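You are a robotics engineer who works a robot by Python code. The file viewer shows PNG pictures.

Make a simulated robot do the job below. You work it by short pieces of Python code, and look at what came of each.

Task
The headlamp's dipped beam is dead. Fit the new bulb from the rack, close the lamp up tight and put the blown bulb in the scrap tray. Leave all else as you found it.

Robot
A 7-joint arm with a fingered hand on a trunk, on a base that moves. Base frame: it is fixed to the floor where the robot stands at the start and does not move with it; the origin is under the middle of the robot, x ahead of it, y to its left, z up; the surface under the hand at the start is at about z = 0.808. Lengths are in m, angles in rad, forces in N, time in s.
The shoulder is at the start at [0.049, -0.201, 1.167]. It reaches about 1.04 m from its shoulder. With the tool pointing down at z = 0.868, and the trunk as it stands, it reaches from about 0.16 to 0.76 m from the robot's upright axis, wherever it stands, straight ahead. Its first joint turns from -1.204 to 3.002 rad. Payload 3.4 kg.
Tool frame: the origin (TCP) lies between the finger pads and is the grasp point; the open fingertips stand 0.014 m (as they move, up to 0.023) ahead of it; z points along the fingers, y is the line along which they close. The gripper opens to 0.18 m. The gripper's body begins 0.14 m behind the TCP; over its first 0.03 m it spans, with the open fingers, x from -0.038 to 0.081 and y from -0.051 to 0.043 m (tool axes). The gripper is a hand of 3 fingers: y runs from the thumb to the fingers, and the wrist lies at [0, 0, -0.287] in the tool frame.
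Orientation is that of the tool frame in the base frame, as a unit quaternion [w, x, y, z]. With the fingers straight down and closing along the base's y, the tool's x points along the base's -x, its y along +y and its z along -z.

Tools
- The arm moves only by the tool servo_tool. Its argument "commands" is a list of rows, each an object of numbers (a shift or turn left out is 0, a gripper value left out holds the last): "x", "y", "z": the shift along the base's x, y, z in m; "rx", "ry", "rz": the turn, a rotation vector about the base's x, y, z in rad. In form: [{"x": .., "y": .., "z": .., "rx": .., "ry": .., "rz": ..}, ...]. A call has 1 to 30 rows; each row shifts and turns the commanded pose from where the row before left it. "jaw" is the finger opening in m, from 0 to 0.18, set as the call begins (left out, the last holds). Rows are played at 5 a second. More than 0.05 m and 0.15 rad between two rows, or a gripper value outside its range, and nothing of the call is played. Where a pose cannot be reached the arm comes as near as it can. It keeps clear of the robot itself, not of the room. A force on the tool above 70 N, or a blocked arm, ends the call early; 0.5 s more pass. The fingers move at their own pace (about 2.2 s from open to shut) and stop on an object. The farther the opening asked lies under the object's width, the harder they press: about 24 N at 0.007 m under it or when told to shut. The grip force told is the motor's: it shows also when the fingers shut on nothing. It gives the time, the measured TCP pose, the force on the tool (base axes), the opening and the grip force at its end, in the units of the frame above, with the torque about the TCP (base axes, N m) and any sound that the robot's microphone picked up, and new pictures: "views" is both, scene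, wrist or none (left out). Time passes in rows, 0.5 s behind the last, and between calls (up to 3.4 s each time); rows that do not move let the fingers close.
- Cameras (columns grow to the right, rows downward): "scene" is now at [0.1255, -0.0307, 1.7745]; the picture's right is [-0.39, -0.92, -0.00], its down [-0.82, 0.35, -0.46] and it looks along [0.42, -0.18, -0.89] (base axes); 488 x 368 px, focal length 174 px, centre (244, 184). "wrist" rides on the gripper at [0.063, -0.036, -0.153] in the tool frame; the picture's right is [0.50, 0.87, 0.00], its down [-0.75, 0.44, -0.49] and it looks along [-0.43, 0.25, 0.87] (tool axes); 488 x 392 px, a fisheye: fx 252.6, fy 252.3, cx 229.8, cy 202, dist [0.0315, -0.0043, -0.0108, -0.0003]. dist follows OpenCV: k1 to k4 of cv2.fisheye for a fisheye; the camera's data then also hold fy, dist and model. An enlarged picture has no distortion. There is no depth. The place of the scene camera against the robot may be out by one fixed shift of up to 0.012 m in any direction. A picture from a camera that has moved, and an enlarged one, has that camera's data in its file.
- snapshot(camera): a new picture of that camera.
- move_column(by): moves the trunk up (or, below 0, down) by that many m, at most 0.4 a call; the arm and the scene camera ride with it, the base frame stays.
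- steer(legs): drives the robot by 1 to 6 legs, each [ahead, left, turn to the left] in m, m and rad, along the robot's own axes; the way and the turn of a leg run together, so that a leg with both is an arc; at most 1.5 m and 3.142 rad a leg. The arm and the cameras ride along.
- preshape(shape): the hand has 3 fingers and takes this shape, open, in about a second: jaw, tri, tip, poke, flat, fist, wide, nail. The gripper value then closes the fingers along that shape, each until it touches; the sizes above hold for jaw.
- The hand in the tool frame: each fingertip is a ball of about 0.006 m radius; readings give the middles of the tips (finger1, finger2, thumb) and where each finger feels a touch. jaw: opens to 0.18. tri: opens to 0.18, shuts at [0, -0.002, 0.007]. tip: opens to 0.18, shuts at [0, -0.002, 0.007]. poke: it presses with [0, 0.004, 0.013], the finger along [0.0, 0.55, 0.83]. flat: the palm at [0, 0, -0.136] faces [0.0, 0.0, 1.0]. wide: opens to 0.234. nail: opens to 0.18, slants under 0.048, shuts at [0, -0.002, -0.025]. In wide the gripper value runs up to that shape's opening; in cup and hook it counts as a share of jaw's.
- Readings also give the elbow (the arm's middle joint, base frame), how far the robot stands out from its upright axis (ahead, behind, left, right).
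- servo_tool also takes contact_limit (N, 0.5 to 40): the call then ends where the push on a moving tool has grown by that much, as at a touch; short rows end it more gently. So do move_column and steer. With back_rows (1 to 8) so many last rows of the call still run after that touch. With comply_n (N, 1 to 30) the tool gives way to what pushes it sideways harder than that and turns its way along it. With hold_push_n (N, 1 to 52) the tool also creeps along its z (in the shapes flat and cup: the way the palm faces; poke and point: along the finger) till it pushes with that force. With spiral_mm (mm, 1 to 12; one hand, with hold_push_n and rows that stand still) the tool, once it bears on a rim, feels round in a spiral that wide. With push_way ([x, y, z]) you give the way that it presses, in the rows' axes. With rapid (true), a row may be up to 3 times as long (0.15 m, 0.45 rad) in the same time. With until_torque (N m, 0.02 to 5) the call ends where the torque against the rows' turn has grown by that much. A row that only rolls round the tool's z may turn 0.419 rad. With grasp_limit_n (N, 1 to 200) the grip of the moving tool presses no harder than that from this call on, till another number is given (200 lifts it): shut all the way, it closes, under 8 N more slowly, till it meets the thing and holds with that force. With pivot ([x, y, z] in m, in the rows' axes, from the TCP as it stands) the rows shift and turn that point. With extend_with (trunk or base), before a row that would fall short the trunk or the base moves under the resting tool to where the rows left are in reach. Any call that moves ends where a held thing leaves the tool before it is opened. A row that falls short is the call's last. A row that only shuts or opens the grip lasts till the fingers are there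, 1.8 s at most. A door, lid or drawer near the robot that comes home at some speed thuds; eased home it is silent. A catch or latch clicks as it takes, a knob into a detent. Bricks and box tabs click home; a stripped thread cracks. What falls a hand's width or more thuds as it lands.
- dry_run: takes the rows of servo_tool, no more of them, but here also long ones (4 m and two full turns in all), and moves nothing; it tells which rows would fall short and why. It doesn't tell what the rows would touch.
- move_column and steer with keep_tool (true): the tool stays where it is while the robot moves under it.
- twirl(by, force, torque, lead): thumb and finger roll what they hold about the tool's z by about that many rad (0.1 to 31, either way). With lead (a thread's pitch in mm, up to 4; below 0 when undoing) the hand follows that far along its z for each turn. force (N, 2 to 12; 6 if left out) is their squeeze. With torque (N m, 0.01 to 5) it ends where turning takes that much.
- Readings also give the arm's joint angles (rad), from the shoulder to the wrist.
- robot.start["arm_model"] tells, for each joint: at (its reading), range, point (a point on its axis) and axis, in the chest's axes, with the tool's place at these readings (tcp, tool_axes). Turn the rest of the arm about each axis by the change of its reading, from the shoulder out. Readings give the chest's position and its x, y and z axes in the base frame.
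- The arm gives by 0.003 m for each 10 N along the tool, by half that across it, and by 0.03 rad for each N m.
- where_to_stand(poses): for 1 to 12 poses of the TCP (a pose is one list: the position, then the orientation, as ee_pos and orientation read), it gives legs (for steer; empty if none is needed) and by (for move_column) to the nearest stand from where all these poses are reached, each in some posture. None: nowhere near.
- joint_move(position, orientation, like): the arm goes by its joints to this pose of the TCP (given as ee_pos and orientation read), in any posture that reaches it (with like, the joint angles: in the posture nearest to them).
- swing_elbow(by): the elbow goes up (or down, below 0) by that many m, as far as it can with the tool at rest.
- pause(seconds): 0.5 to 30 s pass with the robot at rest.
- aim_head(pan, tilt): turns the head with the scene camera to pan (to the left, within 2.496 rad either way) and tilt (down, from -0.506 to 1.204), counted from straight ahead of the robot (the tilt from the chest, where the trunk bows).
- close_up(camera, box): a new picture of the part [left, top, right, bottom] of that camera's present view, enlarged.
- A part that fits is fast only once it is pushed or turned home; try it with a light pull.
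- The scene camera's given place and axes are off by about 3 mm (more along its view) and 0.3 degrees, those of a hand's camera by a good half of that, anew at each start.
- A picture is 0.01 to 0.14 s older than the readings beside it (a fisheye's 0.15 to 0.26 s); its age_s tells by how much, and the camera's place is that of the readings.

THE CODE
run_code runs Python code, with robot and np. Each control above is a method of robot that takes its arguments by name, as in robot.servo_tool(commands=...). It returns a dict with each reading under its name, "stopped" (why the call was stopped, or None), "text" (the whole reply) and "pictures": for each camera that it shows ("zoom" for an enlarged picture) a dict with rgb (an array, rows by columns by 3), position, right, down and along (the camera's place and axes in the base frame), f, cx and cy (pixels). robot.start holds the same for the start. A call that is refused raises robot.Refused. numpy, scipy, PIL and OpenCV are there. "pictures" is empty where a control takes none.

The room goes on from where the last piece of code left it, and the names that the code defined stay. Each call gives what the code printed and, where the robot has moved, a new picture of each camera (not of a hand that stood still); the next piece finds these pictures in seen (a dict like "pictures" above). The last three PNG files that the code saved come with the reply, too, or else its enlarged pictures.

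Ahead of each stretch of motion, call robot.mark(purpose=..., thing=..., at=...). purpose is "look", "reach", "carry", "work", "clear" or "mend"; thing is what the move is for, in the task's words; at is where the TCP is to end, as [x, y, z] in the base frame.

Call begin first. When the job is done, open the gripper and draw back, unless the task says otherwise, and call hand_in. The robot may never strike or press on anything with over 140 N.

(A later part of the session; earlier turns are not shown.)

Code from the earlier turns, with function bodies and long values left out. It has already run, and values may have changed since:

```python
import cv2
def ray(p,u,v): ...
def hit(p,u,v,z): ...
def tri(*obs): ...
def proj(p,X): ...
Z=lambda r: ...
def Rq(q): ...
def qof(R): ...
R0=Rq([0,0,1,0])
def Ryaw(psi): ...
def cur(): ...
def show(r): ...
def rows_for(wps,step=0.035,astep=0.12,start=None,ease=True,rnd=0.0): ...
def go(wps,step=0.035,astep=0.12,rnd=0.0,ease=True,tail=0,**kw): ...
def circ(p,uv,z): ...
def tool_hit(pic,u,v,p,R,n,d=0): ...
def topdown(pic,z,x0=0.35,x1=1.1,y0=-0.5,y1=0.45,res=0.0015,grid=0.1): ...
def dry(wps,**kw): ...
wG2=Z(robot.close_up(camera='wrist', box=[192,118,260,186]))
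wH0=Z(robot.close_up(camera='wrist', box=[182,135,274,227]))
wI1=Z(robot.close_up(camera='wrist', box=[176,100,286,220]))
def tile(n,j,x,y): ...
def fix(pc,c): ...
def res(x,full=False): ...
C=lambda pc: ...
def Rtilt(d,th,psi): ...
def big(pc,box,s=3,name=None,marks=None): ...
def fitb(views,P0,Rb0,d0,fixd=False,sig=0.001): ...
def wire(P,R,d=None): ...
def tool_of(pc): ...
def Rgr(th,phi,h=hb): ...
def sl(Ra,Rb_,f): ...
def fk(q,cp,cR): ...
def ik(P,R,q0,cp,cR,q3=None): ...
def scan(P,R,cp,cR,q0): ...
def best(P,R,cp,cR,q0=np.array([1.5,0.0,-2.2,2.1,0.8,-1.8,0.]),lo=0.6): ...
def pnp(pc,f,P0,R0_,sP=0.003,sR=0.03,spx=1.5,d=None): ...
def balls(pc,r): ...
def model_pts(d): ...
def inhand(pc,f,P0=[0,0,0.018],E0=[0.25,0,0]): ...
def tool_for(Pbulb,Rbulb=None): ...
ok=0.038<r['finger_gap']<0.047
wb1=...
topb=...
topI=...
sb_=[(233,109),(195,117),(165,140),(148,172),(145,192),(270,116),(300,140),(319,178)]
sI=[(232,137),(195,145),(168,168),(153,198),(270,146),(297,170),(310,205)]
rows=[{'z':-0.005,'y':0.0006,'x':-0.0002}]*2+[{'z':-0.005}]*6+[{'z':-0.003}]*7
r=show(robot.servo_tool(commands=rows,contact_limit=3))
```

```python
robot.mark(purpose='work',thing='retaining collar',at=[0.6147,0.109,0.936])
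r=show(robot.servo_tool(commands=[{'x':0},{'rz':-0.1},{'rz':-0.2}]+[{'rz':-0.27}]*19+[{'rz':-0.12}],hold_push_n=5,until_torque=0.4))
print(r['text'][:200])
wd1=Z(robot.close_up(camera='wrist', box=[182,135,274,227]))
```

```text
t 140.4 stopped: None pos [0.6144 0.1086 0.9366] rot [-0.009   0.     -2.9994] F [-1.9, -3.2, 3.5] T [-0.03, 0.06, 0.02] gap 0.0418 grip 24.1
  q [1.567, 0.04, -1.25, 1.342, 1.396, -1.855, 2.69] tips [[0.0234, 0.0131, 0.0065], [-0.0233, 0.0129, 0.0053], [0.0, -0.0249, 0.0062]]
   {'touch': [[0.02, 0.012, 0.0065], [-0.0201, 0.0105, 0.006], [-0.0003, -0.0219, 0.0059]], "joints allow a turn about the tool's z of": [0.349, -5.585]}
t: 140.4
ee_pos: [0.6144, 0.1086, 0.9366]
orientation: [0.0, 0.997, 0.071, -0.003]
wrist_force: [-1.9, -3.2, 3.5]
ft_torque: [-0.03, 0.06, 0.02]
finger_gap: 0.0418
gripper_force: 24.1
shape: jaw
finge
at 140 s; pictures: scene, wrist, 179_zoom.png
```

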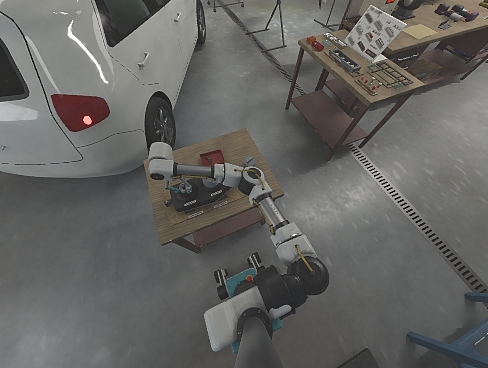

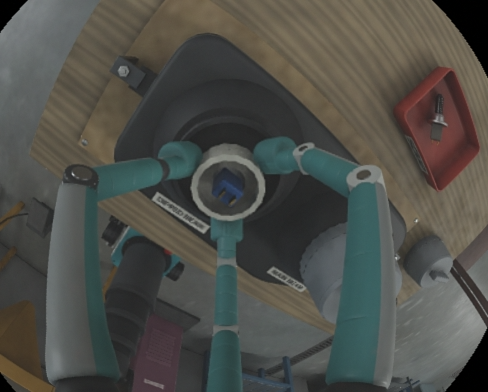

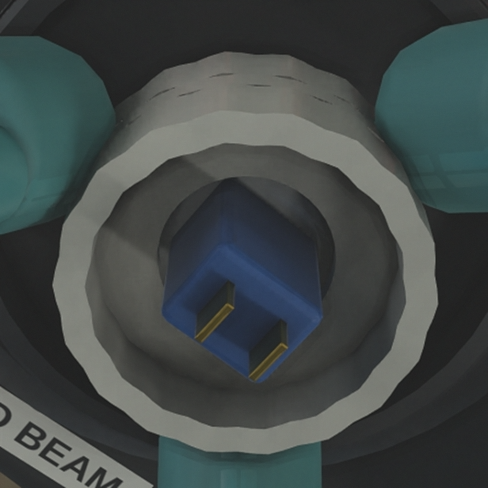

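```python
r=show(robot.servo_tool(commands=[{'x':0},{'z':0.0018},{'rz':0.2}]+[{'rz':0.4}]*13+[{'rz':0.1}],jaw=0.062))
r=show(robot.servo_tool(commands=[{'x':0}]*3,jaw=0.03))
psi0=(cur()[1]*R0.inv()).as_rotvec()[2]
r=show(robot.servo_tool(commands=[{'rz':-0.12,'z':-0.0003}]+[{'rz':-0.27,'z':-0.00013}]*14+[{'rz':-0.15,'z':-0.0001},{'rz':-0.1}]+[{'rz':-0.07,'z':-0.00003}]*13,until_torque=0.35))
print('turned',psi0-(cur()[1]*R0.inv()).as_rotvec()[2]);print(r['text'][:400])
```

```text
t 145.2 stopped: None pos [0.6161 0.1093 0.9376] rot [0.0105 0.0053 2.4987] F [-0.3, 0.2, 0.1] T [0.02, -0.01, 0.01] gap 0.0623 grip 0.1
  q [1.686, 0.068, -1.405, 1.347, 1.55, -1.74, -2.791] tips [[0.0321, 0.019, 0.0072], [-0.0321, 0.0191, 0.007], [0.0002, -0.0369, 0.0075]]
   {"joints allow a turn about the tool's z of": [5.76, -0.175]}
t 146.7 stopped: None pos [0.6148 0.1109 0.9373] rot [0.0079 0.0079 2.4987] F [2.6, 2.1, 0.3] T [-0.06, -0.02, 0.03] gap 0.0414 grip 23.6
  q [1.686, 0.066, -1.407, 1.346, 1.548, -1.74, -2.789] tips [[0.0248, 0.0139, 0.0068], [-0.0229, 0.0126, 0.0072], [-0.0002, -0.0233, 0.0067]]
   {'mean force': [0.73, 0.55, 0.25], 'touch': [[0.0219, 0.0138, 0.0071], [-0.0198, 0.0112, 0.0075], [0.0013, -0.021, 0.006]], "joints allow a turn about the tool's z of": [5.76, -0.175]}
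t 152.9 stopped: stopped in row 25: the torque grew by the amount asked; the commanded pose is now the measured one pos [0.6135 0.1095 0.9351] rot [-0.0098 -0.0049 -2.1383] F [-1.8, -1.1, 0.4] T [0.0, -0.03, 0.37] gap 0.0418 grip 23.8
  q [1.63, 0.059, -1.339, 1.356, 1.478, -1.796, 1.85] tips [[0.0222, 0.0158, 0.0069], [-0.0224, 0.016, 0.0068], [-0.0002, -0.0233, 0.0067]]
   {'touch': [[0.0208, 0.0143, 0.0074], [-0.0191, 0.014, 0.007], [-0.0005, -0.0199, 0.0061]], "joints allow a turn about the tool's z of": [1.222, -4.712], 'stopped in row 25': 'the torque grew by the amount asked; the commanded pose is now the measured one'}
turned 4.636959475166903
t: 152.9
ee_pos: [0.6135, 0.1095, 0.9351]
orientation: [0.002, 0.877, 0.481, -0.004]
wrist_force: [-1.8, -1.1, 0.4]
ft_torque: [0.0, -0.03, 0.37]
finger_gap: 0.0418
gripper_force: 23.8
shape: jaw
fingertips: [[0.0222, 0.0158, 0.0069], [-0.0224, 0.016, 0.0068], [-0.0002, -0.0233, 0.0067]]
touch: [[0.0208, 0.0143, 0.0074], [-0.0191, 0.014, 0.007], [-0.0005, -0.0199, 0.0061]]
joint angles: [1.63, 0.0
at 153 s; pictures: scene, wrist
```

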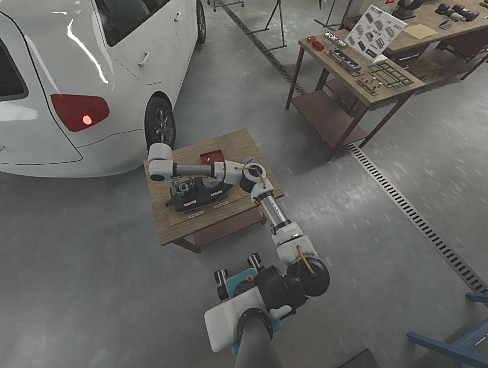

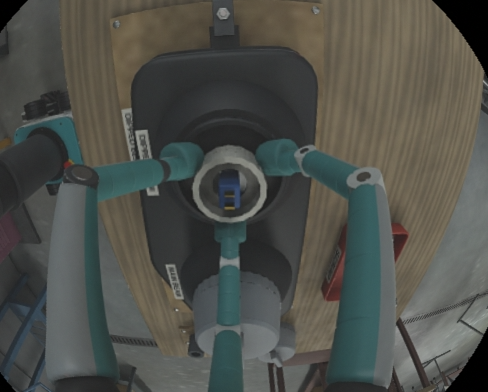

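```python
r=show(robot.servo_tool(commands=[{'rz':-0.03}]*8,until_torque=0.25))
print('turned',psi0-(cur()[1]*R0.inv()).as_rotvec()[2]);print(r['text'][:300])
we1=Z(robot.close_up(camera='wrist', box=[182,135,274,227]))
```

```text
t 155.6 stopped: stopped in row 7: the torque grew by the amount asked; the commanded pose is now the measured one pos [0.6136 0.1099 0.935 ] rot [-0.0126  0.     -2.2903] F [-0.7, 1.5, -0.4] T [-0.02, -0.01, 0.54] gap 0.0418 grip 24.1
  q [1.639, 0.066, -1.347, 1.36, 1.489, -1.785, 2.002] tips [[0.0222, 0.0158, 0.0069], [-0.0221, 0.0158, 0.0071], [-0.0001, -0.0233, 0.0061]]
   {'touch': [[0.0197, 0.0141, 0.0065], [-0.0186, 0.014, 0.0076], [-0.0002, -0.0217, 0.0059]], "joints allow a turn about the tool's z of": [1.047, -4.887], 'stopped in row 7': 'the torque grew by the amount asked; the commanded pose is now the measured one'}
turned 4.789005144244626
t: 155.6
ee_pos: [0.6136, 0.1099, 0.935]
orientation: [0.0, 0.911, 0.413, -0.005]
wrist_force: [-0.7, 1.5, -0.4]
ft_torque: [-0.02, -0.01, 0.54]
finger_gap: 0.0418
gripper_force: 24.1
shape: jaw
fingertips: [[0.0222, 0.0158, 0.0069], [-0.0221, 0.0158, 0.0071], [-0.0001, -0.0233, 0.0061]]
touch: [[0.
at 156 s; pictures: scene, wrist, 186_zoom.png
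```

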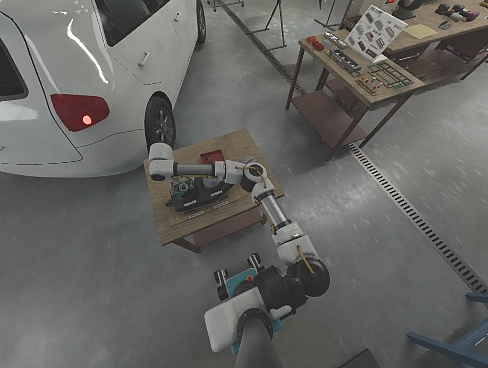

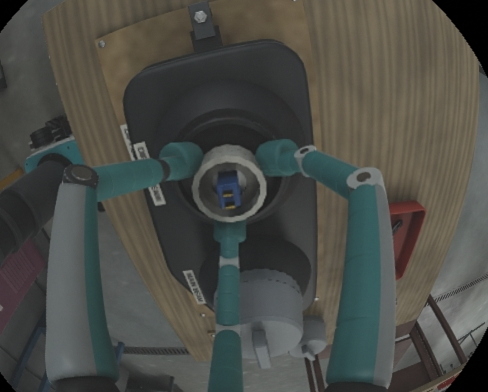

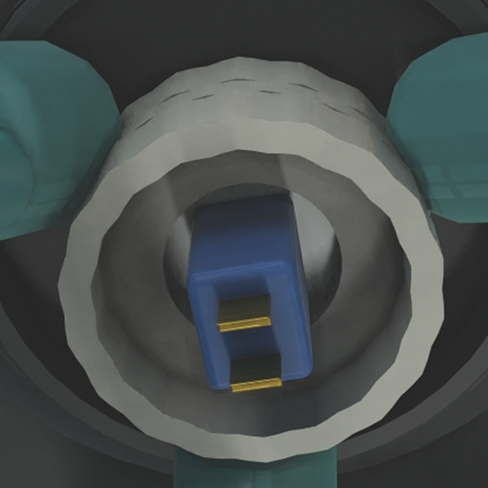

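```python
from scipy.ndimage import map_coordinates
def ribs(pc,c0,z,r0=0.0205,inner=True):
    # inner edge of the top ring as a function of world angle
    g=pc['rgb'].astype(float).mean(2);A=np.linspace(0,2*np.pi,360,endpoint=False);rr=np.linspace(r0-0.003,r0+0.003,61);c=np.array(c0,float)
    for it in range(4):
        P=np.stack([c[0]+np.outer(np.cos(A),rr),c[1]+np.outer(np.sin(A),rr),np.full((360,61),z)],-1).reshape(-1,3)
        uv=proj(pc,P);I=map_coordinates(g,[uv[:,1],uv[:,0]],order=1).reshape(360,61)
        d=np.gradient(cv2.GaussianBlur(I,(0,0),1.2),axis=1);e=rr[d.argmax(1)];w=d.max(1)
        M=np.c_[np.ones(360),np.cos(A),np.sin(A)];k=np.linalg.lstsq(M*w[:,None],e*w,rcond=None)[0];c=c+k[1:]
    res_=np.clip(e-M@k,-0.0005,0.0005)
    F=[(n,np.sum(w*res_*np.exp(-1j*n*A))/w.sum()) for n in range(10,26)];n,Fn=max(F,key=lambda t:abs(t[1]))
    return c.round(4),round(k[0],4),n,round(abs(Fn)*1e3,3),round(-np.angle(Fn)/n,3)
def cen(pc,uv,z): return hit(pc,*uv,z)[:2]
for n,pc,uv,z in (('orig',wG2,(242,265),0.945),('orig grip',wH0,(241,268),0.945),('now',we1,(251,290),0.945)):
    print(n,ribs(C(pc),cen(C(pc),uv,z),z))
```

```text
orig (array([0.6157, 0.1073]), np.float64(0.0198), 18, np.float64(0.091), np.float64(0.0))
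orig grip (array([0.6159, 0.1064]), np.float64(0.02), 18, np.float64(0.094), np.float64(-0.058))
now (array([0.6171, 0.1055]), np.float64(0.0199), 18, np.float64(0.095), np.float64(0.059))
at 156 s; pictures: none, as the robot has not moved
```

```python
r=show(robot.servo_tool(commands=[{'rz':-0.025}]*4+[{'x':0}]*2,until_torque=0.22))
print('turned',psi0-(cur()[1]*R0.inv()).as_rotvec()[2]);print(r['text'][:200])
we2=Z(robot.close_up(camera='wrist', box=[182,135,274,227]))
print(ribs(C(we2),cen(C(we2),(251,290),0.945),0.945))
```

```text
t 157.8 stopped: None pos [0.6133 0.11   0.9349] rot [-0.0077  0.0026 -2.3809] F [0.7, -2.5, 0.3] T [-0.02, -0.06, 0.72] gap 0.0423 grip 23.5
  q [1.634, 0.065, -1.34, 1.361, 1.485, -1.787, 2.094] tips [[0.0232, 0.0138, 0.0065], [-0.023, 0.0134, 0.006], [-0.0001, -0.0233, 0.0061]]
   {'mean force': [1.15, -2.22, 0.31], 'touch': [[0.0201, 0.0128, 0.0067], [-0.021, 0.0114, 0.0053], [-0.0004, -0.0218, 0.006]], "joints allow a turn about the tool's z of": [0.873, -5.061]}
turned 4.879646563810782
t: 157.8
ee_pos: [0.6133, 0.11, 0.9349]
orientation: [-0.001, 0.928, 0.371, -0.003]
wrist_force: [0.7, -2.5, 0.3]
mean force: [1.15, -2.22, 0.31]
ft_torque: [-0.02, -0.06, 0.72]
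finger_gap: 0.0423
gri
(array([0.6174, 0.1056]), np.float64(0.02), 18, np.float64(0.098), np.float64(0.009))
at 158 s; pictures: scene, wrist, 189_zoom.png
```

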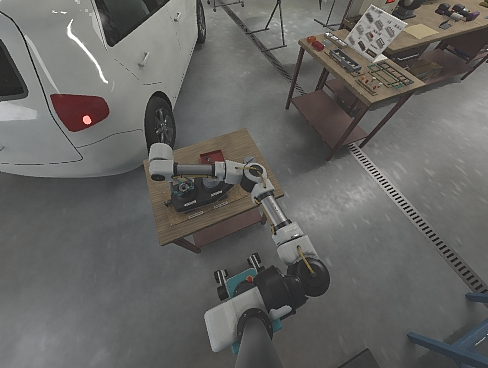

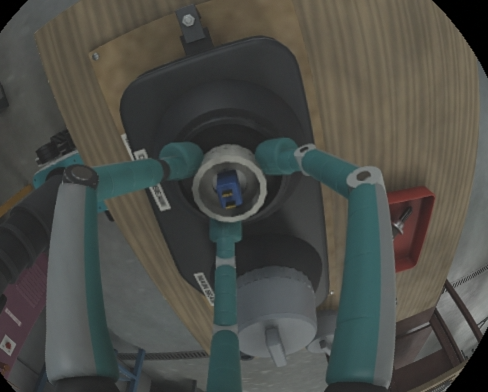

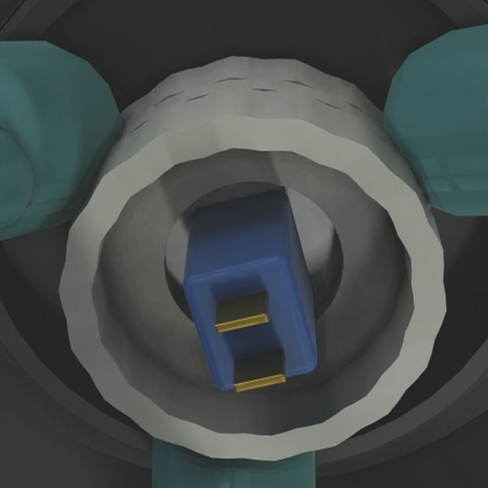

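```python
robot.mark(purpose='clear',thing='retaining collar',at=[0.614,0.109,0.985])
r=show(robot.servo_tool(commands=[{'x':0},{'z':0.003},{'z':0.018},{'z':0.028}],jaw=0.075))
wf1=Z(robot.close_up(camera='wrist', box=[182,110,274,202]))
robot.mark(purpose='reach',thing='dipped beam cap',at=[0.69,-0.3105,0.8425])
wps=[([0.625,0.06,1.04],Ryaw(-1.95)),([0.675,-0.22,1.035],Ryaw(-0.5)),([0.690,-0.3105,0.965],Ryaw(0.1)),([0.690,-0.3105,0.905],Ryaw(0.194))]
t=robot.dry_run(commands=rows_for(wps,step=0.04,astep=0.145,rnd=1.3))['text'];print(t)
if t.startswith('every'):
    r=go(wps,step=0.04,astep=0.145,rnd=1.3,jaw=0.108,tail=1)
    wg1=Z(robot.close_up(camera='wrist', box=[160,90,296,226]));big(wg1,(0,0,488,488),1,'b1.png')
    big(wf1,(0,0,488,488),1,'b2.png')
```

```text
t 160.3 stopped: None pos [0.6126 0.1107 0.9829] rot [-0.0103  0.0026 -2.4032] F [0.3, -0.1, 0.2] T [-0.01, 0.03, 0.0] gap 0.0759 grip 0.0
  q [1.738, 0.058, -1.36, 1.325, 1.587, -1.798, 2.11] tips [[0.0379, 0.0225, 0.0085], [-0.038, 0.0216, 0.0081], [0.0002, -0.0442, 0.0067]]
   {"joints allow a turn about the tool's z of": [0.873, -5.061]}
every row is in reach
fingertips at the last pose, as now bent (base frame): [[0.648, -0.297, 0.898], [0.723, -0.283, 0.898], [0.699, -0.355, 0.898]]
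t 164.9 stopped: None pos [ 0.6913 -0.3124  0.9048] rot [0.006  0.008  0.1904] F [0.6, 0.1, 0.3] T [0.0, -0.02, 0.0] gap 0.1079 grip 0.2
  q [1.672, 0.726, -1.478, 1.337, 1.553, -1.66, -1.15] tips [[0.0515, 0.0298, 0.0078], [-0.0521, 0.0295, 0.0086], [-0.0011, -0.06, 0.0075]]
   {"joints allow a turn about the tool's z of": [4.189, -1.745]}
at 165 s; pictures: scene, wrist, b1.png, b2.png
```

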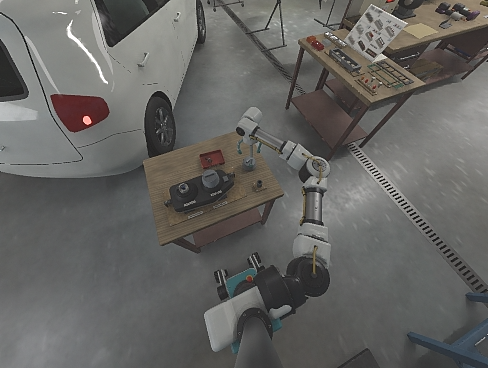

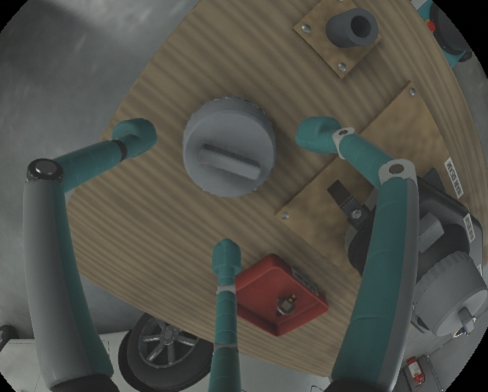

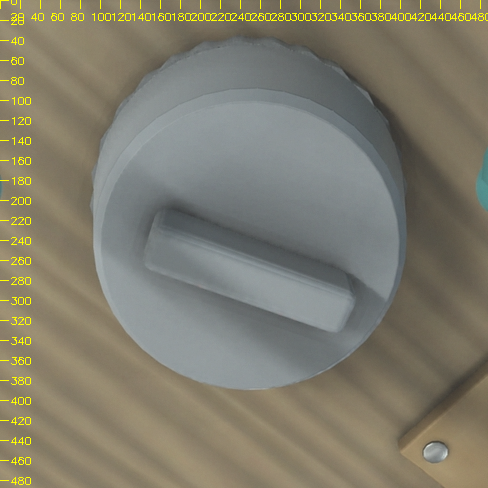

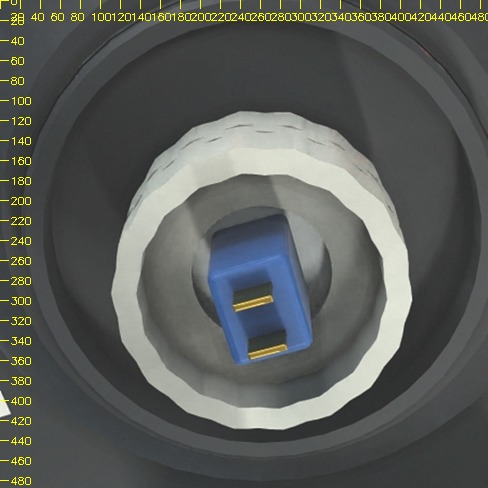

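```python
print('collar',ribs(C(wf1),cen(C(wf1),(261,290),0.945),0.945))
cp_=[(250,88),(165,113),(108,175),(94,240),(115,315),(175,372),(250,390),(325,370),(385,312),(406,235),(390,168),(335,112)]
for z in (0.85,0.855,0.86): print(z,circ(C(wg1),cp_,z))
print(tool_of(wg1)[0],cur()[0])
sg1=Z(robot.close_up(camera='scene', box=[165,165,225,210]))
```

```text
collar (array([0.6166, 0.1057]), np.float64(0.02), 18, np.float64(0.094), np.float64(0.021))
0.85 (array([ 0.6893, -0.309 ]), np.float64(0.0412), 0.00019)
0.855 (array([ 0.688 , -0.3102]), np.float64(0.0402), 0.00018)
0.86 (array([ 0.6867, -0.3114]), np.float64(0.0393), 0.00018)
[ 0.6877 -0.3121  0.9079] [ 0.6913 -0.3124  0.9048]
at 165 s; pictures: 197_zoom.png
```

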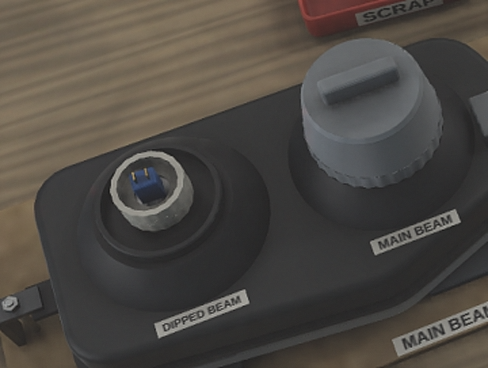

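```python
r=go([([0.6905,-0.3105,0.8425],Ryaw(0.194))],step=0.018)
r=show(robot.servo_tool(commands=[{'x':0}]*3,jaw=0.06))
if 0.072<r['finger_gap']<0.082:
    robot.mark(purpose='carry',thing='dipped beam cap',at=[0.615,0.108,0.958])
    p,R=cur()
    wps=[([p[0]-0.002,p[1],0.96],Ryaw(0.3)),([0.668,-0.21,1.055],Ryaw(0.9)),([0.625,0.05,1.06],Ryaw(2.15)),([0.615,0.108,1.045],Ryaw(2.5)),([0.615,0.108,1.015],Ryaw(2.55))]
    t=robot.dry_run(commands=rows_for(wps,step=0.04,astep=0.145,rnd=1.0))['text'];print(t)
    if t.startswith('every'):
        r=go(wps,step=0.04,astep=0.145,rnd=1.0,tail=1)
        wh1=Z(robot.close_up(camera='wrist', box=[145,75,315,245]));big(wh1,(0,0,488,488),2,'b1.png')
        u,v=proj(seen['scene'],[0.615,0.108,0.96])[0]
        sh1=Z(robot.close_up(camera='scene', box=[int(u-20),int(v-17),int(u+24),int(v+16)]));big(sh1,(0,0,488,368),2,'b3.png')
```

```text
t 166.3 stopped: None pos [ 0.69   -0.3099  0.8434] rot [ 0.004  -0.008   0.2003] F [0.0, -0.7, 0.0] T [-0.01, 0.03, 0.02] gap 0.1079 grip 0.1
  q [1.578, 0.733, -1.491, 1.36, 1.491, -1.566, -1.143] tips [[0.0515, 0.0298, 0.0078], [-0.0521, 0.0295, 0.0086], [-0.0011, -0.06, 0.0075]]
   {"joints allow a turn about the tool's z of": [4.189, -1.745]}
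t 167.8 stopped: None pos [ 0.6899 -0.3101  0.8434] rot [ 0.004  -0.008   0.1983] F [-1.2, -0.4, -0.3] T [0.0, 0.0, -0.02] gap 0.0756 grip 23.8
  q [1.578, 0.735, -1.489, 1.36, 1.491, -1.566, -1.143] tips [[0.0392, 0.0232, 0.0073], [-0.0385, 0.0232, 0.0067], [-0.0001, -0.0433, 0.0061]]
   {'mean force': [0.25, 0.06, 0.29], 'touch': [[0.0366, 0.0228, 0.0082], [-0.0355, 0.0219, 0.007], [0.0007, -0.0402, 0.0079]], "joints allow a turn about the tool's z of": [4.189, -1.745]}
every row is in reach
fingertips at the last pose, as now bent (base frame): [[0.634, 0.067, 1.008], [0.57, 0.11, 1.008], [0.639, 0.143, 1.009]]
t 172.5 stopped: None pos [0.6151 0.1091 1.0147] rot [-0.0027 -0.0133  2.5493] F [-0.9, -0.2, -0.4] T [0.02, 0.01, 0.0] gap 0.0759 grip 24.2
  q [1.841, 0.065, -1.435, 1.3, 1.695, -1.749, -2.861] tips [[0.0394, 0.0228, 0.0071], [-0.0386, 0.0233, 0.0076], [-0.0006, -0.0418, 0.0056]]
   {'touch': [[0.0367, 0.0218, 0.0079], [-0.0353, 0.0225, 0.0063], [0.0001, -0.0384, 0.0066]], "joints allow a turn about the tool's z of": [6.283, 0.0]}
at 172 s; pictures: scene, wrist, b1.png, b3.png
```

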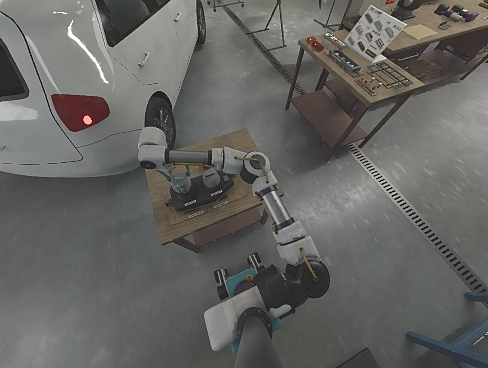

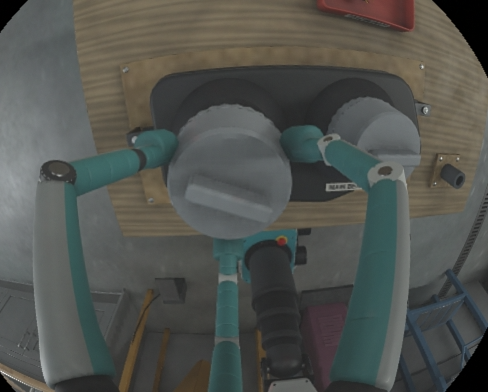

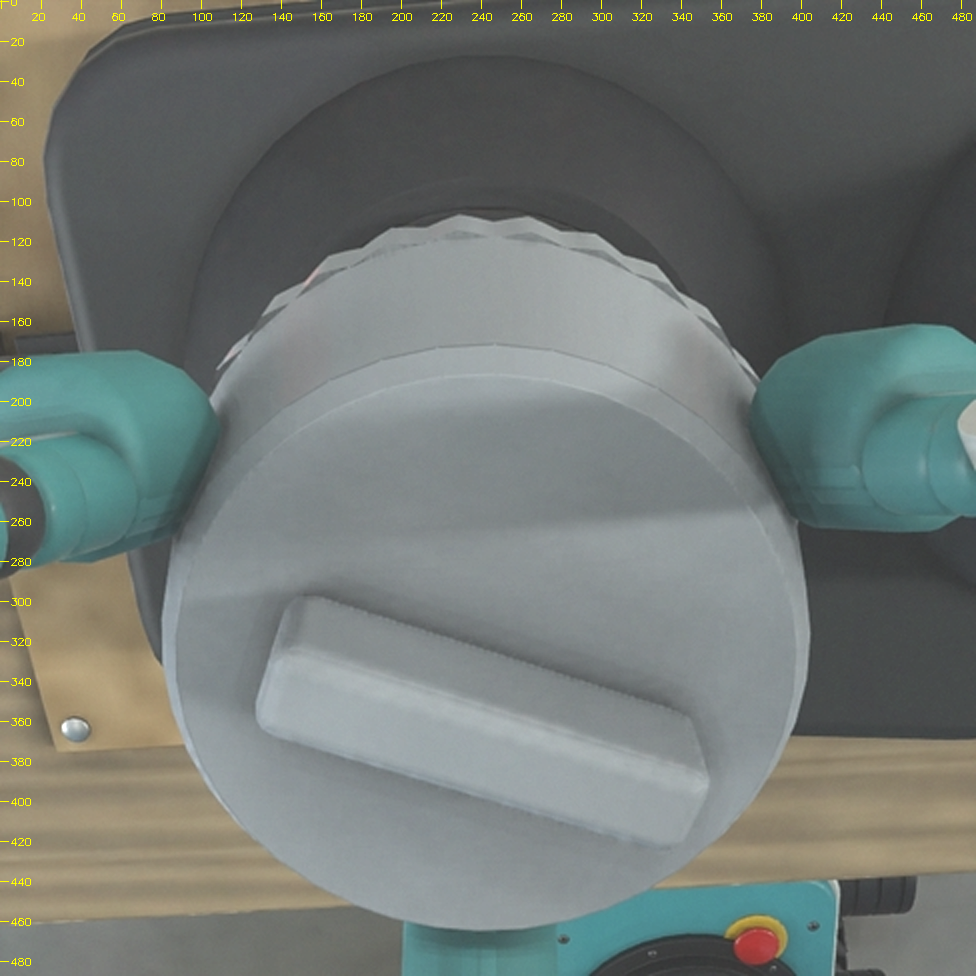

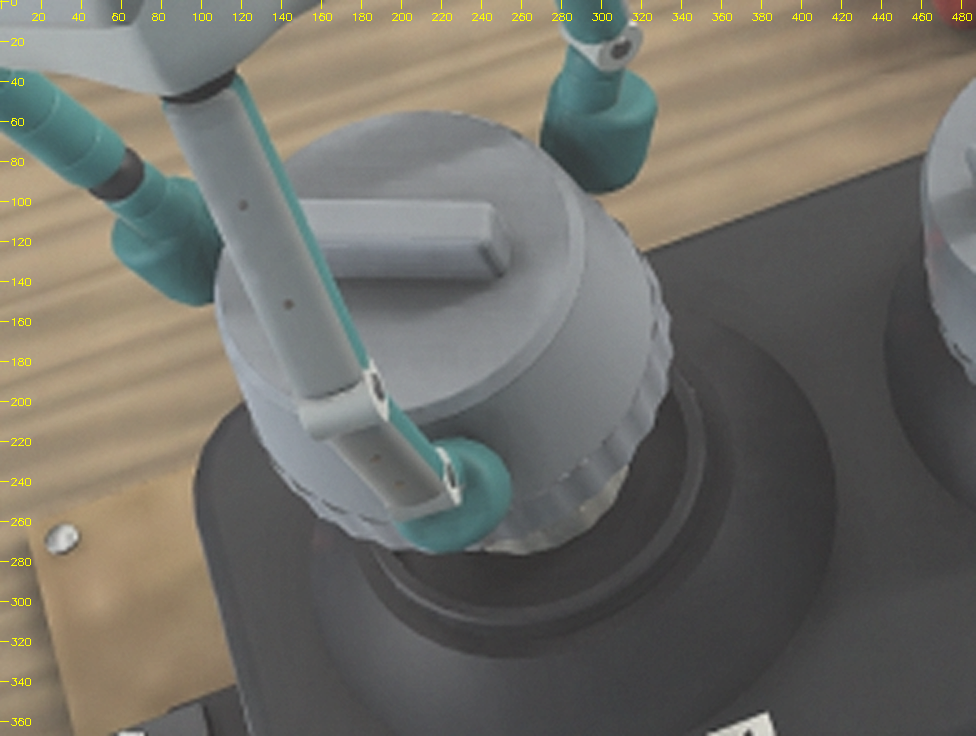

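```python
ct=[(245,171),(160,192),(100,248),(80,320),(100,390),(160,445),(240,465),(325,445),(385,388),(404,315),(388,246),(330,193)]
bo=[(245,27),(180,40),(125,80),(95,140),(310,42),(365,85),(392,145)]
p,R=tool_of(wh1)
for dz in (0.008,0.012,0.016): print('cap',dz,circ(C(wh1),ct,p[2]+dz))
for z in (0.885,0.89,0.895): print('boss',z,circ(C(wh1),bo,z))
print(cur()[1].as_matrix()[:,2])
```

```text
cap 0.008 (array([0.615 , 0.1052]), np.float64(0.0409), 0.00029)
cap 0.012 (array([0.6169, 0.105 ]), np.float64(0.0397), 0.00028)
cap 0.016 (array([0.6189, 0.1049]), np.float64(0.0386), 0.00027)
boss 0.885 (array([0.6136, 0.1066]), np.float64(0.0676), 0.00027)
boss 0.89 (array([0.6149, 0.1065]), np.float64(0.0665), 0.00027)
boss 0.895 (array([0.6162, 0.1063]), np.float64(0.0653), 0.00026)
[ 0.0048  0.009  -0.9999]
at 172 s; pictures: none, as the robot has not moved
```

```python
rows=[{'z':-0.005,'y':0.0005,'rx':-0.003,'ry':0.0015}]*2+[{'z':-0.005}]*7+[{'z':-0.003}]*8
r=show(robot.servo_tool(commands=rows,contact_limit=3))
u,v=proj(seen['scene'],[0.615,0.108,0.93])[0]
si1=Z(robot.close_up(camera='scene', box=[int(u-20),int(v-17),int(u+24),int(v+16)]))
```

```text
t 175.9 stopped: stopped in row 14: the force on the tool changed by as much as was asked; the commanded pose now lies on the row's line, as far along as the tool got pos [0.616  0.1093 0.9593] rot [0.0027 0.0027 2.5512] F [2.5, 1.5, 0.1] T [-0.09, 0.04, -0.01] gap 0.0758 grip 23.9
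  q [1.787, 0.077, -1.491, 1.342, 1.66, -1.684, -2.843] tips [[0.0388, 0.0229, 0.0073], [-0.0385, 0.0232, 0.0074], [0.0005, -0.0432, 0.0069]]
   {'touch': [[0.0362, 0.022, 0.0065], [-0.0357, 0.0206, 0.007], [0.0001, -0.0403, 0.0081]], "joints allow a turn about the tool's z of": [5.934, -0.175], 'stopped in row 14': "the force on the tool changed by as much as was asked; the commanded pose now lies on the row's line, as far along as the tool got"}
at 176 s; pictures: scene, wrist, 206_zoom.png
```

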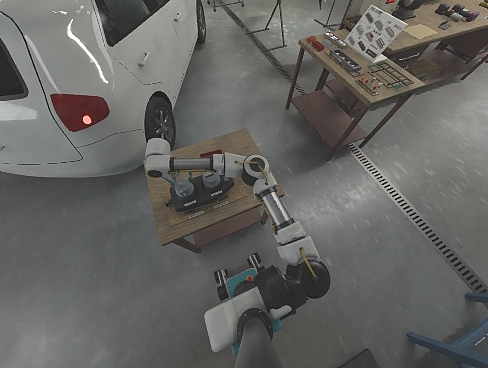

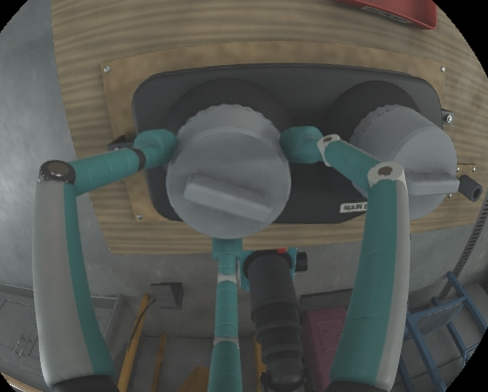

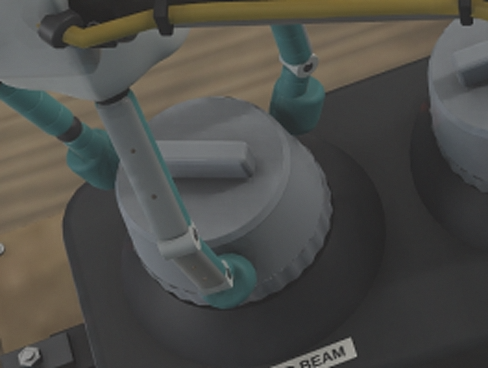

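```python
robot.mark(purpose='work',thing='dipped beam cap',at=[0.6155,0.109,0.953])
r=show(robot.servo_tool(commands=[{'x':0},{'rz':-0.1},{'rz':-0.2}]+[{'rz':-0.27}]*19+[{'rz':-0.12}],hold_push_n=5,until_torque=0.5))
print(r['text'][:200])
```

```text
t 181.3 stopped: None pos [0.6145 0.1083 0.9564] rot [ 0.     -0.006  -2.9994] F [-0.3, 1.2, 4.2] T [-0.04, 0.01, 0.06] gap 0.0762 grip 24.0
  q [1.721, 0.073, -1.408, 1.351, 1.576, -1.745, 2.714] tips [[0.0388, 0.0229, 0.0073], [-0.0372, 0.0227, 0.0064], [0.0005, -0.0432, 0.0069]]
   {'touch': [[0.0377, 0.0218, 0.0069], [-0.0356, 0.0209, 0.0072], [-0.0004, -0.0397, 0.007]], "joints allow a turn about the tool's z of": [0.175, -5.585]}
t: 181.3
ee_pos: [0.6145, 0.1083, 0.9564]
orientation: [0.002, 0.997, 0.071, 0.0]
wrist_force: [-0.3, 1.2, 4.2]
ft_torque: [-0.04, 0.01, 0.06]
finger_gap: 0.0762
gripper_force: 24.0
shape: jaw
fingert
at 181 s; pictures: scene, wrist
```

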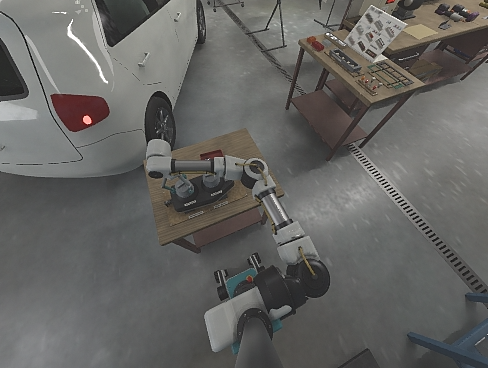

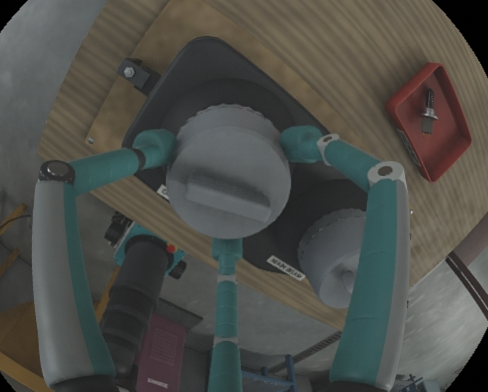

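```python
r=show(robot.servo_tool(commands=[{'x':0},{'z':0.0005},{'rz':0.2}]+[{'rz':0.4}]*9+[{'rz':0.2}],jaw=0.10))
r=show(robot.servo_tool(commands=[{'x':0}]*3,jaw=0.06))
psi0=(cur()[1]*R0.inv()).as_rotvec()[2]
r=show(robot.servo_tool(commands=[{'rz':-0.12,'z':-0.0003}]+[{'rz':-0.27,'z':-0.00016}]*9+[{'rz':-0.18,'z':-0.0001},{'rz':-0.1}]+[{'rz':-0.06,'z':-0.00003}]*14,until_torque=0.6))
print('turned',psi0-(cur()[1]*R0.inv()).as_rotvec()[2]);print(r['text'][:200])
wj1=Z(robot.close_up(camera='wrist', box=[155,95,305,245]));big(wj1,(0,0,488,488),2,'b1.png')
```

```text
t 185.5 stopped: None pos [0.6156 0.1088 0.955 ] rot [0.0042 0.0042 1.0016] F [0.0, 0.5, -0.2] T [0.04, -0.02, 0.0] gap 0.1005 grip 0.0
  q [1.707, 0.072, -1.391, 1.349, 1.564, -1.758, -1.29] tips [[0.0472, 0.0278, 0.0072], [-0.0484, 0.0283, 0.0074], [-0.0001, -0.0577, 0.007]]
   {"joints allow a turn about the tool's z of": [4.189, -1.571]}
t 186.9 stopped: None pos [0.6154 0.1079 0.9541] rot [0.0021 0.0042 0.9989] F [2.9, -0.7, 0.4] T [0.0, 0.02, 0.1] gap 0.077 grip 23.8
  q [1.707, 0.072, -1.389, 1.347, 1.564, -1.758, -1.292] tips [[0.0388, 0.0223, 0.0065], [-0.0383, 0.0228, 0.0068], [-0.0001, -0.0443, 0.0065]]
   {'mean force': [0.65, -0.45, 0.3], 'touch': [[0.0351, 0.0224, 0.0081], [-0.0362, 0.021, 0.0069], [-0.0002, -0.0412, 0.0067]], "joints allow a turn about the tool's z of": [4.189, -1.571]}
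t 188.5 stopped: stopped in row 6: the torque grew by the amount asked; the commanded pose is now the measured one pos [0.6093 0.1082 0.9546] rot [0.002  0.002  0.1261] F [-14.1, -3.8, 1.1] T [-0.03, -0.04, 0.08] gap 0.0771 grip 24.0
  q [1.695, 0.075, -1.388, 1.36, 1.559, -1.758, -0.41] tips [[0.0363, 0.0198, 0.0069], [-0.0402, 0.0265, 0.0068], [0.0005, -0.0447, 0.0065]]
   {'touch': [[0.0334, 0.0183, 0.0076], [-0.0383, 0.0243, 0.0074], [-0.0013, -0.0421, 0.0073]], "joints allow a turn about the tool's z of": [3.491, -2.443], 'stopped in row 6': 'the torque grew by the amount asked; the commanded pose is now the measured one'}
turned 0.8727661946755297
t: 188.5
ee_pos: [0.6093, 0.1082, 0.9546]
orientation: [-0.001, -0.063, 0.998, 0.001]
wrist_force: [-14.1, -3.8, 1.1]
ft_torque: [-0.03, -0.04, 0.08]
finger_gap: 0.0771
gripper_force: 24.0
shape: jaw
at 188 s; pictures: scene, wrist, b1.png
```

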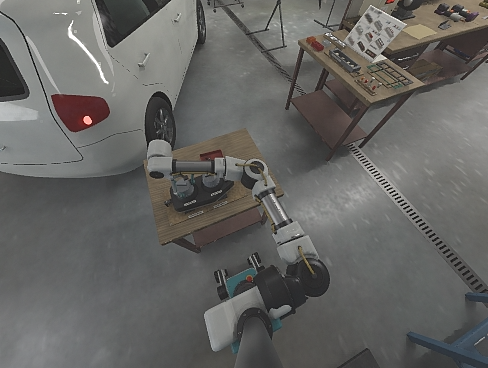

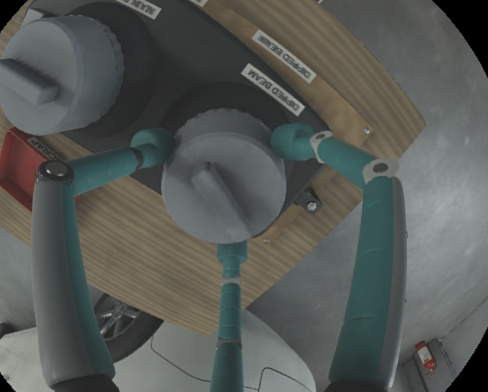

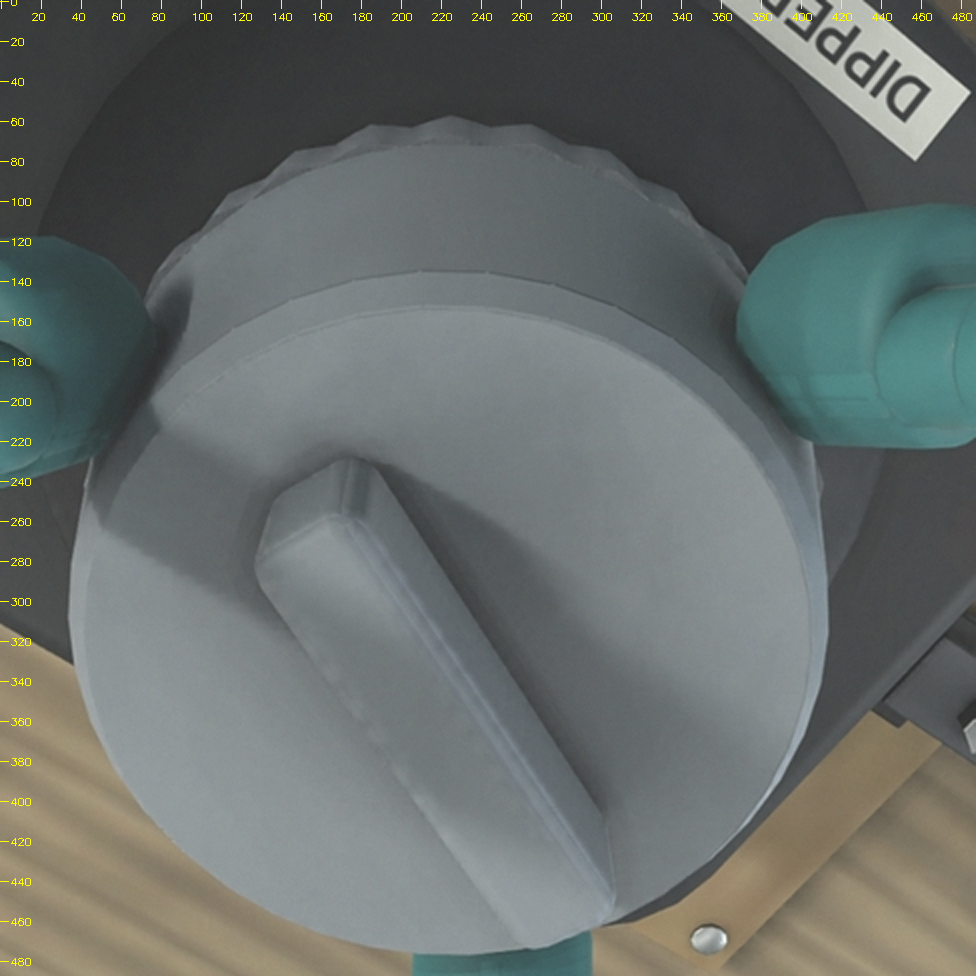

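```python
print(r['text'])
r=show(robot.pause(seconds=1.0));print(r['text'])
sj=robot.snapshot(camera='scene')['pictures']['scene']
sj1=Z(robot.close_up(camera='scene', box=[130,120,290,240]))
wj2=Z(robot.close_up(camera='wrist', box=[120,60,340,280]))
```

```text
t: 188.5
ee_pos: [0.6093, 0.1082, 0.9546]
orientation: [-0.001, -0.063, 0.998, 0.001]
wrist_force: [-14.1, -3.8, 1.1]
ft_torque: [-0.03, -0.04, 0.08]
finger_gap: 0.0771
gripper_force: 24.0
shape: jaw
fingertips: [[0.0363, 0.0198, 0.0069], [-0.0402, 0.0265, 0.0068], [0.0005, -0.0447, 0.0065]]
touch: [[0.0334, 0.0183, 0.0076], [-0.0383, 0.0243, 0.0074], [-0.0013, -0.0421, 0.0073]]
joint angles: [1.695, 0.075, -1.388, 1.36, 1.559, -1.758, -0.41]
elbow: [0.4159, -0.1976, 1.1777]
joints allow a turn about the tool's z of: [3.491, -2.443]
trunk travel left (down, up): [-0.271, 0.272]
robot x, y, heading: [-0.0208, -0.0019, 0.0]
stands out: [0.701, 0.269, 0.241, 0.275]
chest position: [0.0126, -0.0029, 1.1637]
chest axes: [[0.9948, 0.002, -0.1021], [-0.0018, 1.0, 0.0028], [0.1022, -0.0026, 0.9948]]
head pan, tilt: [-0.4, 1.089]
stopped in row 6: the torque grew by the amount asked; the commanded pose is now the measured one
t 189.5 stopped: None pos [0.6094 0.1082 0.9546] rot [0.004  0.004  0.1281] F [-16.1, -4.7, 2.1] T [-0.09, -0.06, 0.2] gap 0.0773 grip 23.8
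  q [1.695, 0.073, -1.388, 1.356, 1.557, -1.756, -0.414] tips [[0.0363, 0.0198, 0.0069], [-0.0402, 0.0265, 0.0068], [0.0005, -0.0447, 0.0065]]
   {'mean force': [-15.19, -4.56, 1.19], 'touch': [[0.0331, 0.018, 0.0072], [-0.0397, 0.0236, 0.0087], [-0.001, -0.0422, 0.0073]]}
t: 189.5
ee_pos: [0.6094, 0.1082, 0.9546]
orientation: [-0.002, -0.064, 0.998, 0.002]
wrist_force: [-16.1, -4.7, 2.1]
mean force: [-15.19, -4.56, 1.19]
ft_torque: [-0.09, -0.06, 0.2]
finger_gap: 0.0773
gripper_force: 23.8
shape: jaw
fingertips: [[0.0363, 0.0198, 0.0069], [-0.0402, 0.0265, 0.0068], [0.0005, -0.0447, 0.0065]]
touch: [[0.0331, 0.018, 0.0072], [-0.0397, 0.0236, 0.0087], [-0.001, -0.0422, 0.0073]]
joint angles: [1.695, 0.073, -1.388, 1.356, 1.557, -1.756, -0.414]
elbow: [0.4166, -0.1948, 1.1764]
trunk travel left (down, up): [-0.271, 0.272]
robot x, y, heading: [-0.0207, -0.0018, 0.0]
stands out: [0.701, 0.27, 0.241, 0.275]
chest position: [0.0122, -0.0032, 1.1637]
chest axes: [[0.9948, 0.0021, -0.1017], [-0.0018, 1.0, 0.003], [0.1017, -0.0029, 0.9948]]
head pan, tilt: [-0.4, 1.089]
at 189 s; pictures: scene, wrist, 217_zoom.png, 218_zoom.png
```

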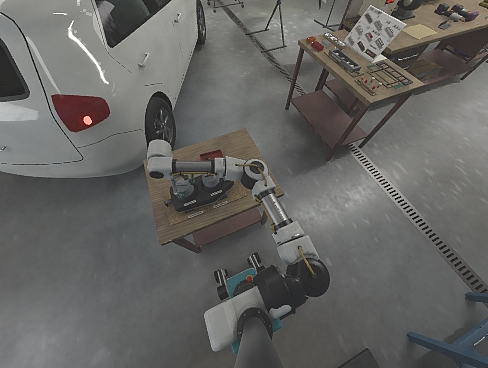

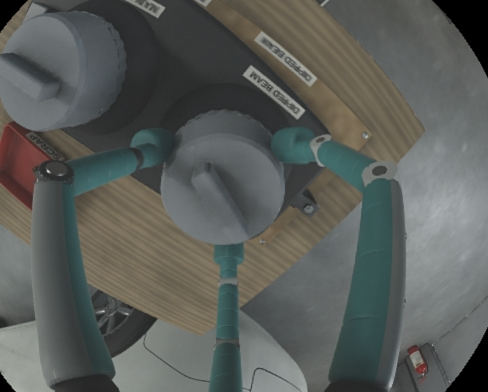

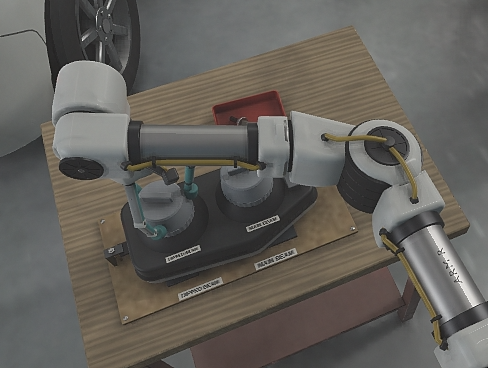

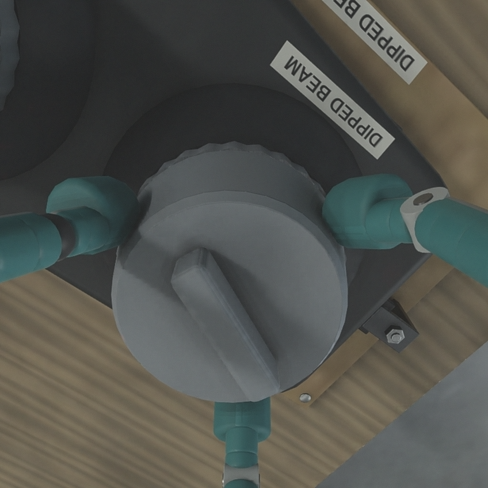

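```python
robot.mark(purpose='mend',thing='dipped beam cap',at=[0.615,0.108,0.954])
r=show(robot.servo_tool(commands=[{'x':0},{'x':0.002},{'x':0.002,'rz':0.12},{'rz':0.14},{'rz':0.14},{'x':0}],jaw=0.10))
wk1=Z(robot.close_up(camera='wrist', box=[140,75,320,255]));big(wk1,(0,0,488,488),2,'b1.png')
u,v=proj(seen['scene'],[0.615,0.108,0.93])[0]
sk1=Z(robot.close_up(camera='scene', box=[int(u-18),int(v-22),int(u+46),int(v+20)]));big(sk1,(0,0,488,368),2,'b2.png')
```

```text
t 193.1 stopped: None pos [0.6203 0.1099 0.9534] rot [0.0101 0.004  0.52  ] F [0.1, 0.3, -1.0] T [0.04, -0.01, 0.0] gap 0.1002 grip 0.1
  q [1.689, 0.065, -1.375, 1.326, 1.543, -1.759, -0.829] tips [[0.0493, 0.0296, 0.0068], [-0.0495, 0.0283, 0.0073], [0.0, -0.056, 0.0086]]
   {"joints allow a turn about the tool's z of": [3.84, -2.094]}
at 193 s; pictures: scene, wrist, b1.png, b2.png
```

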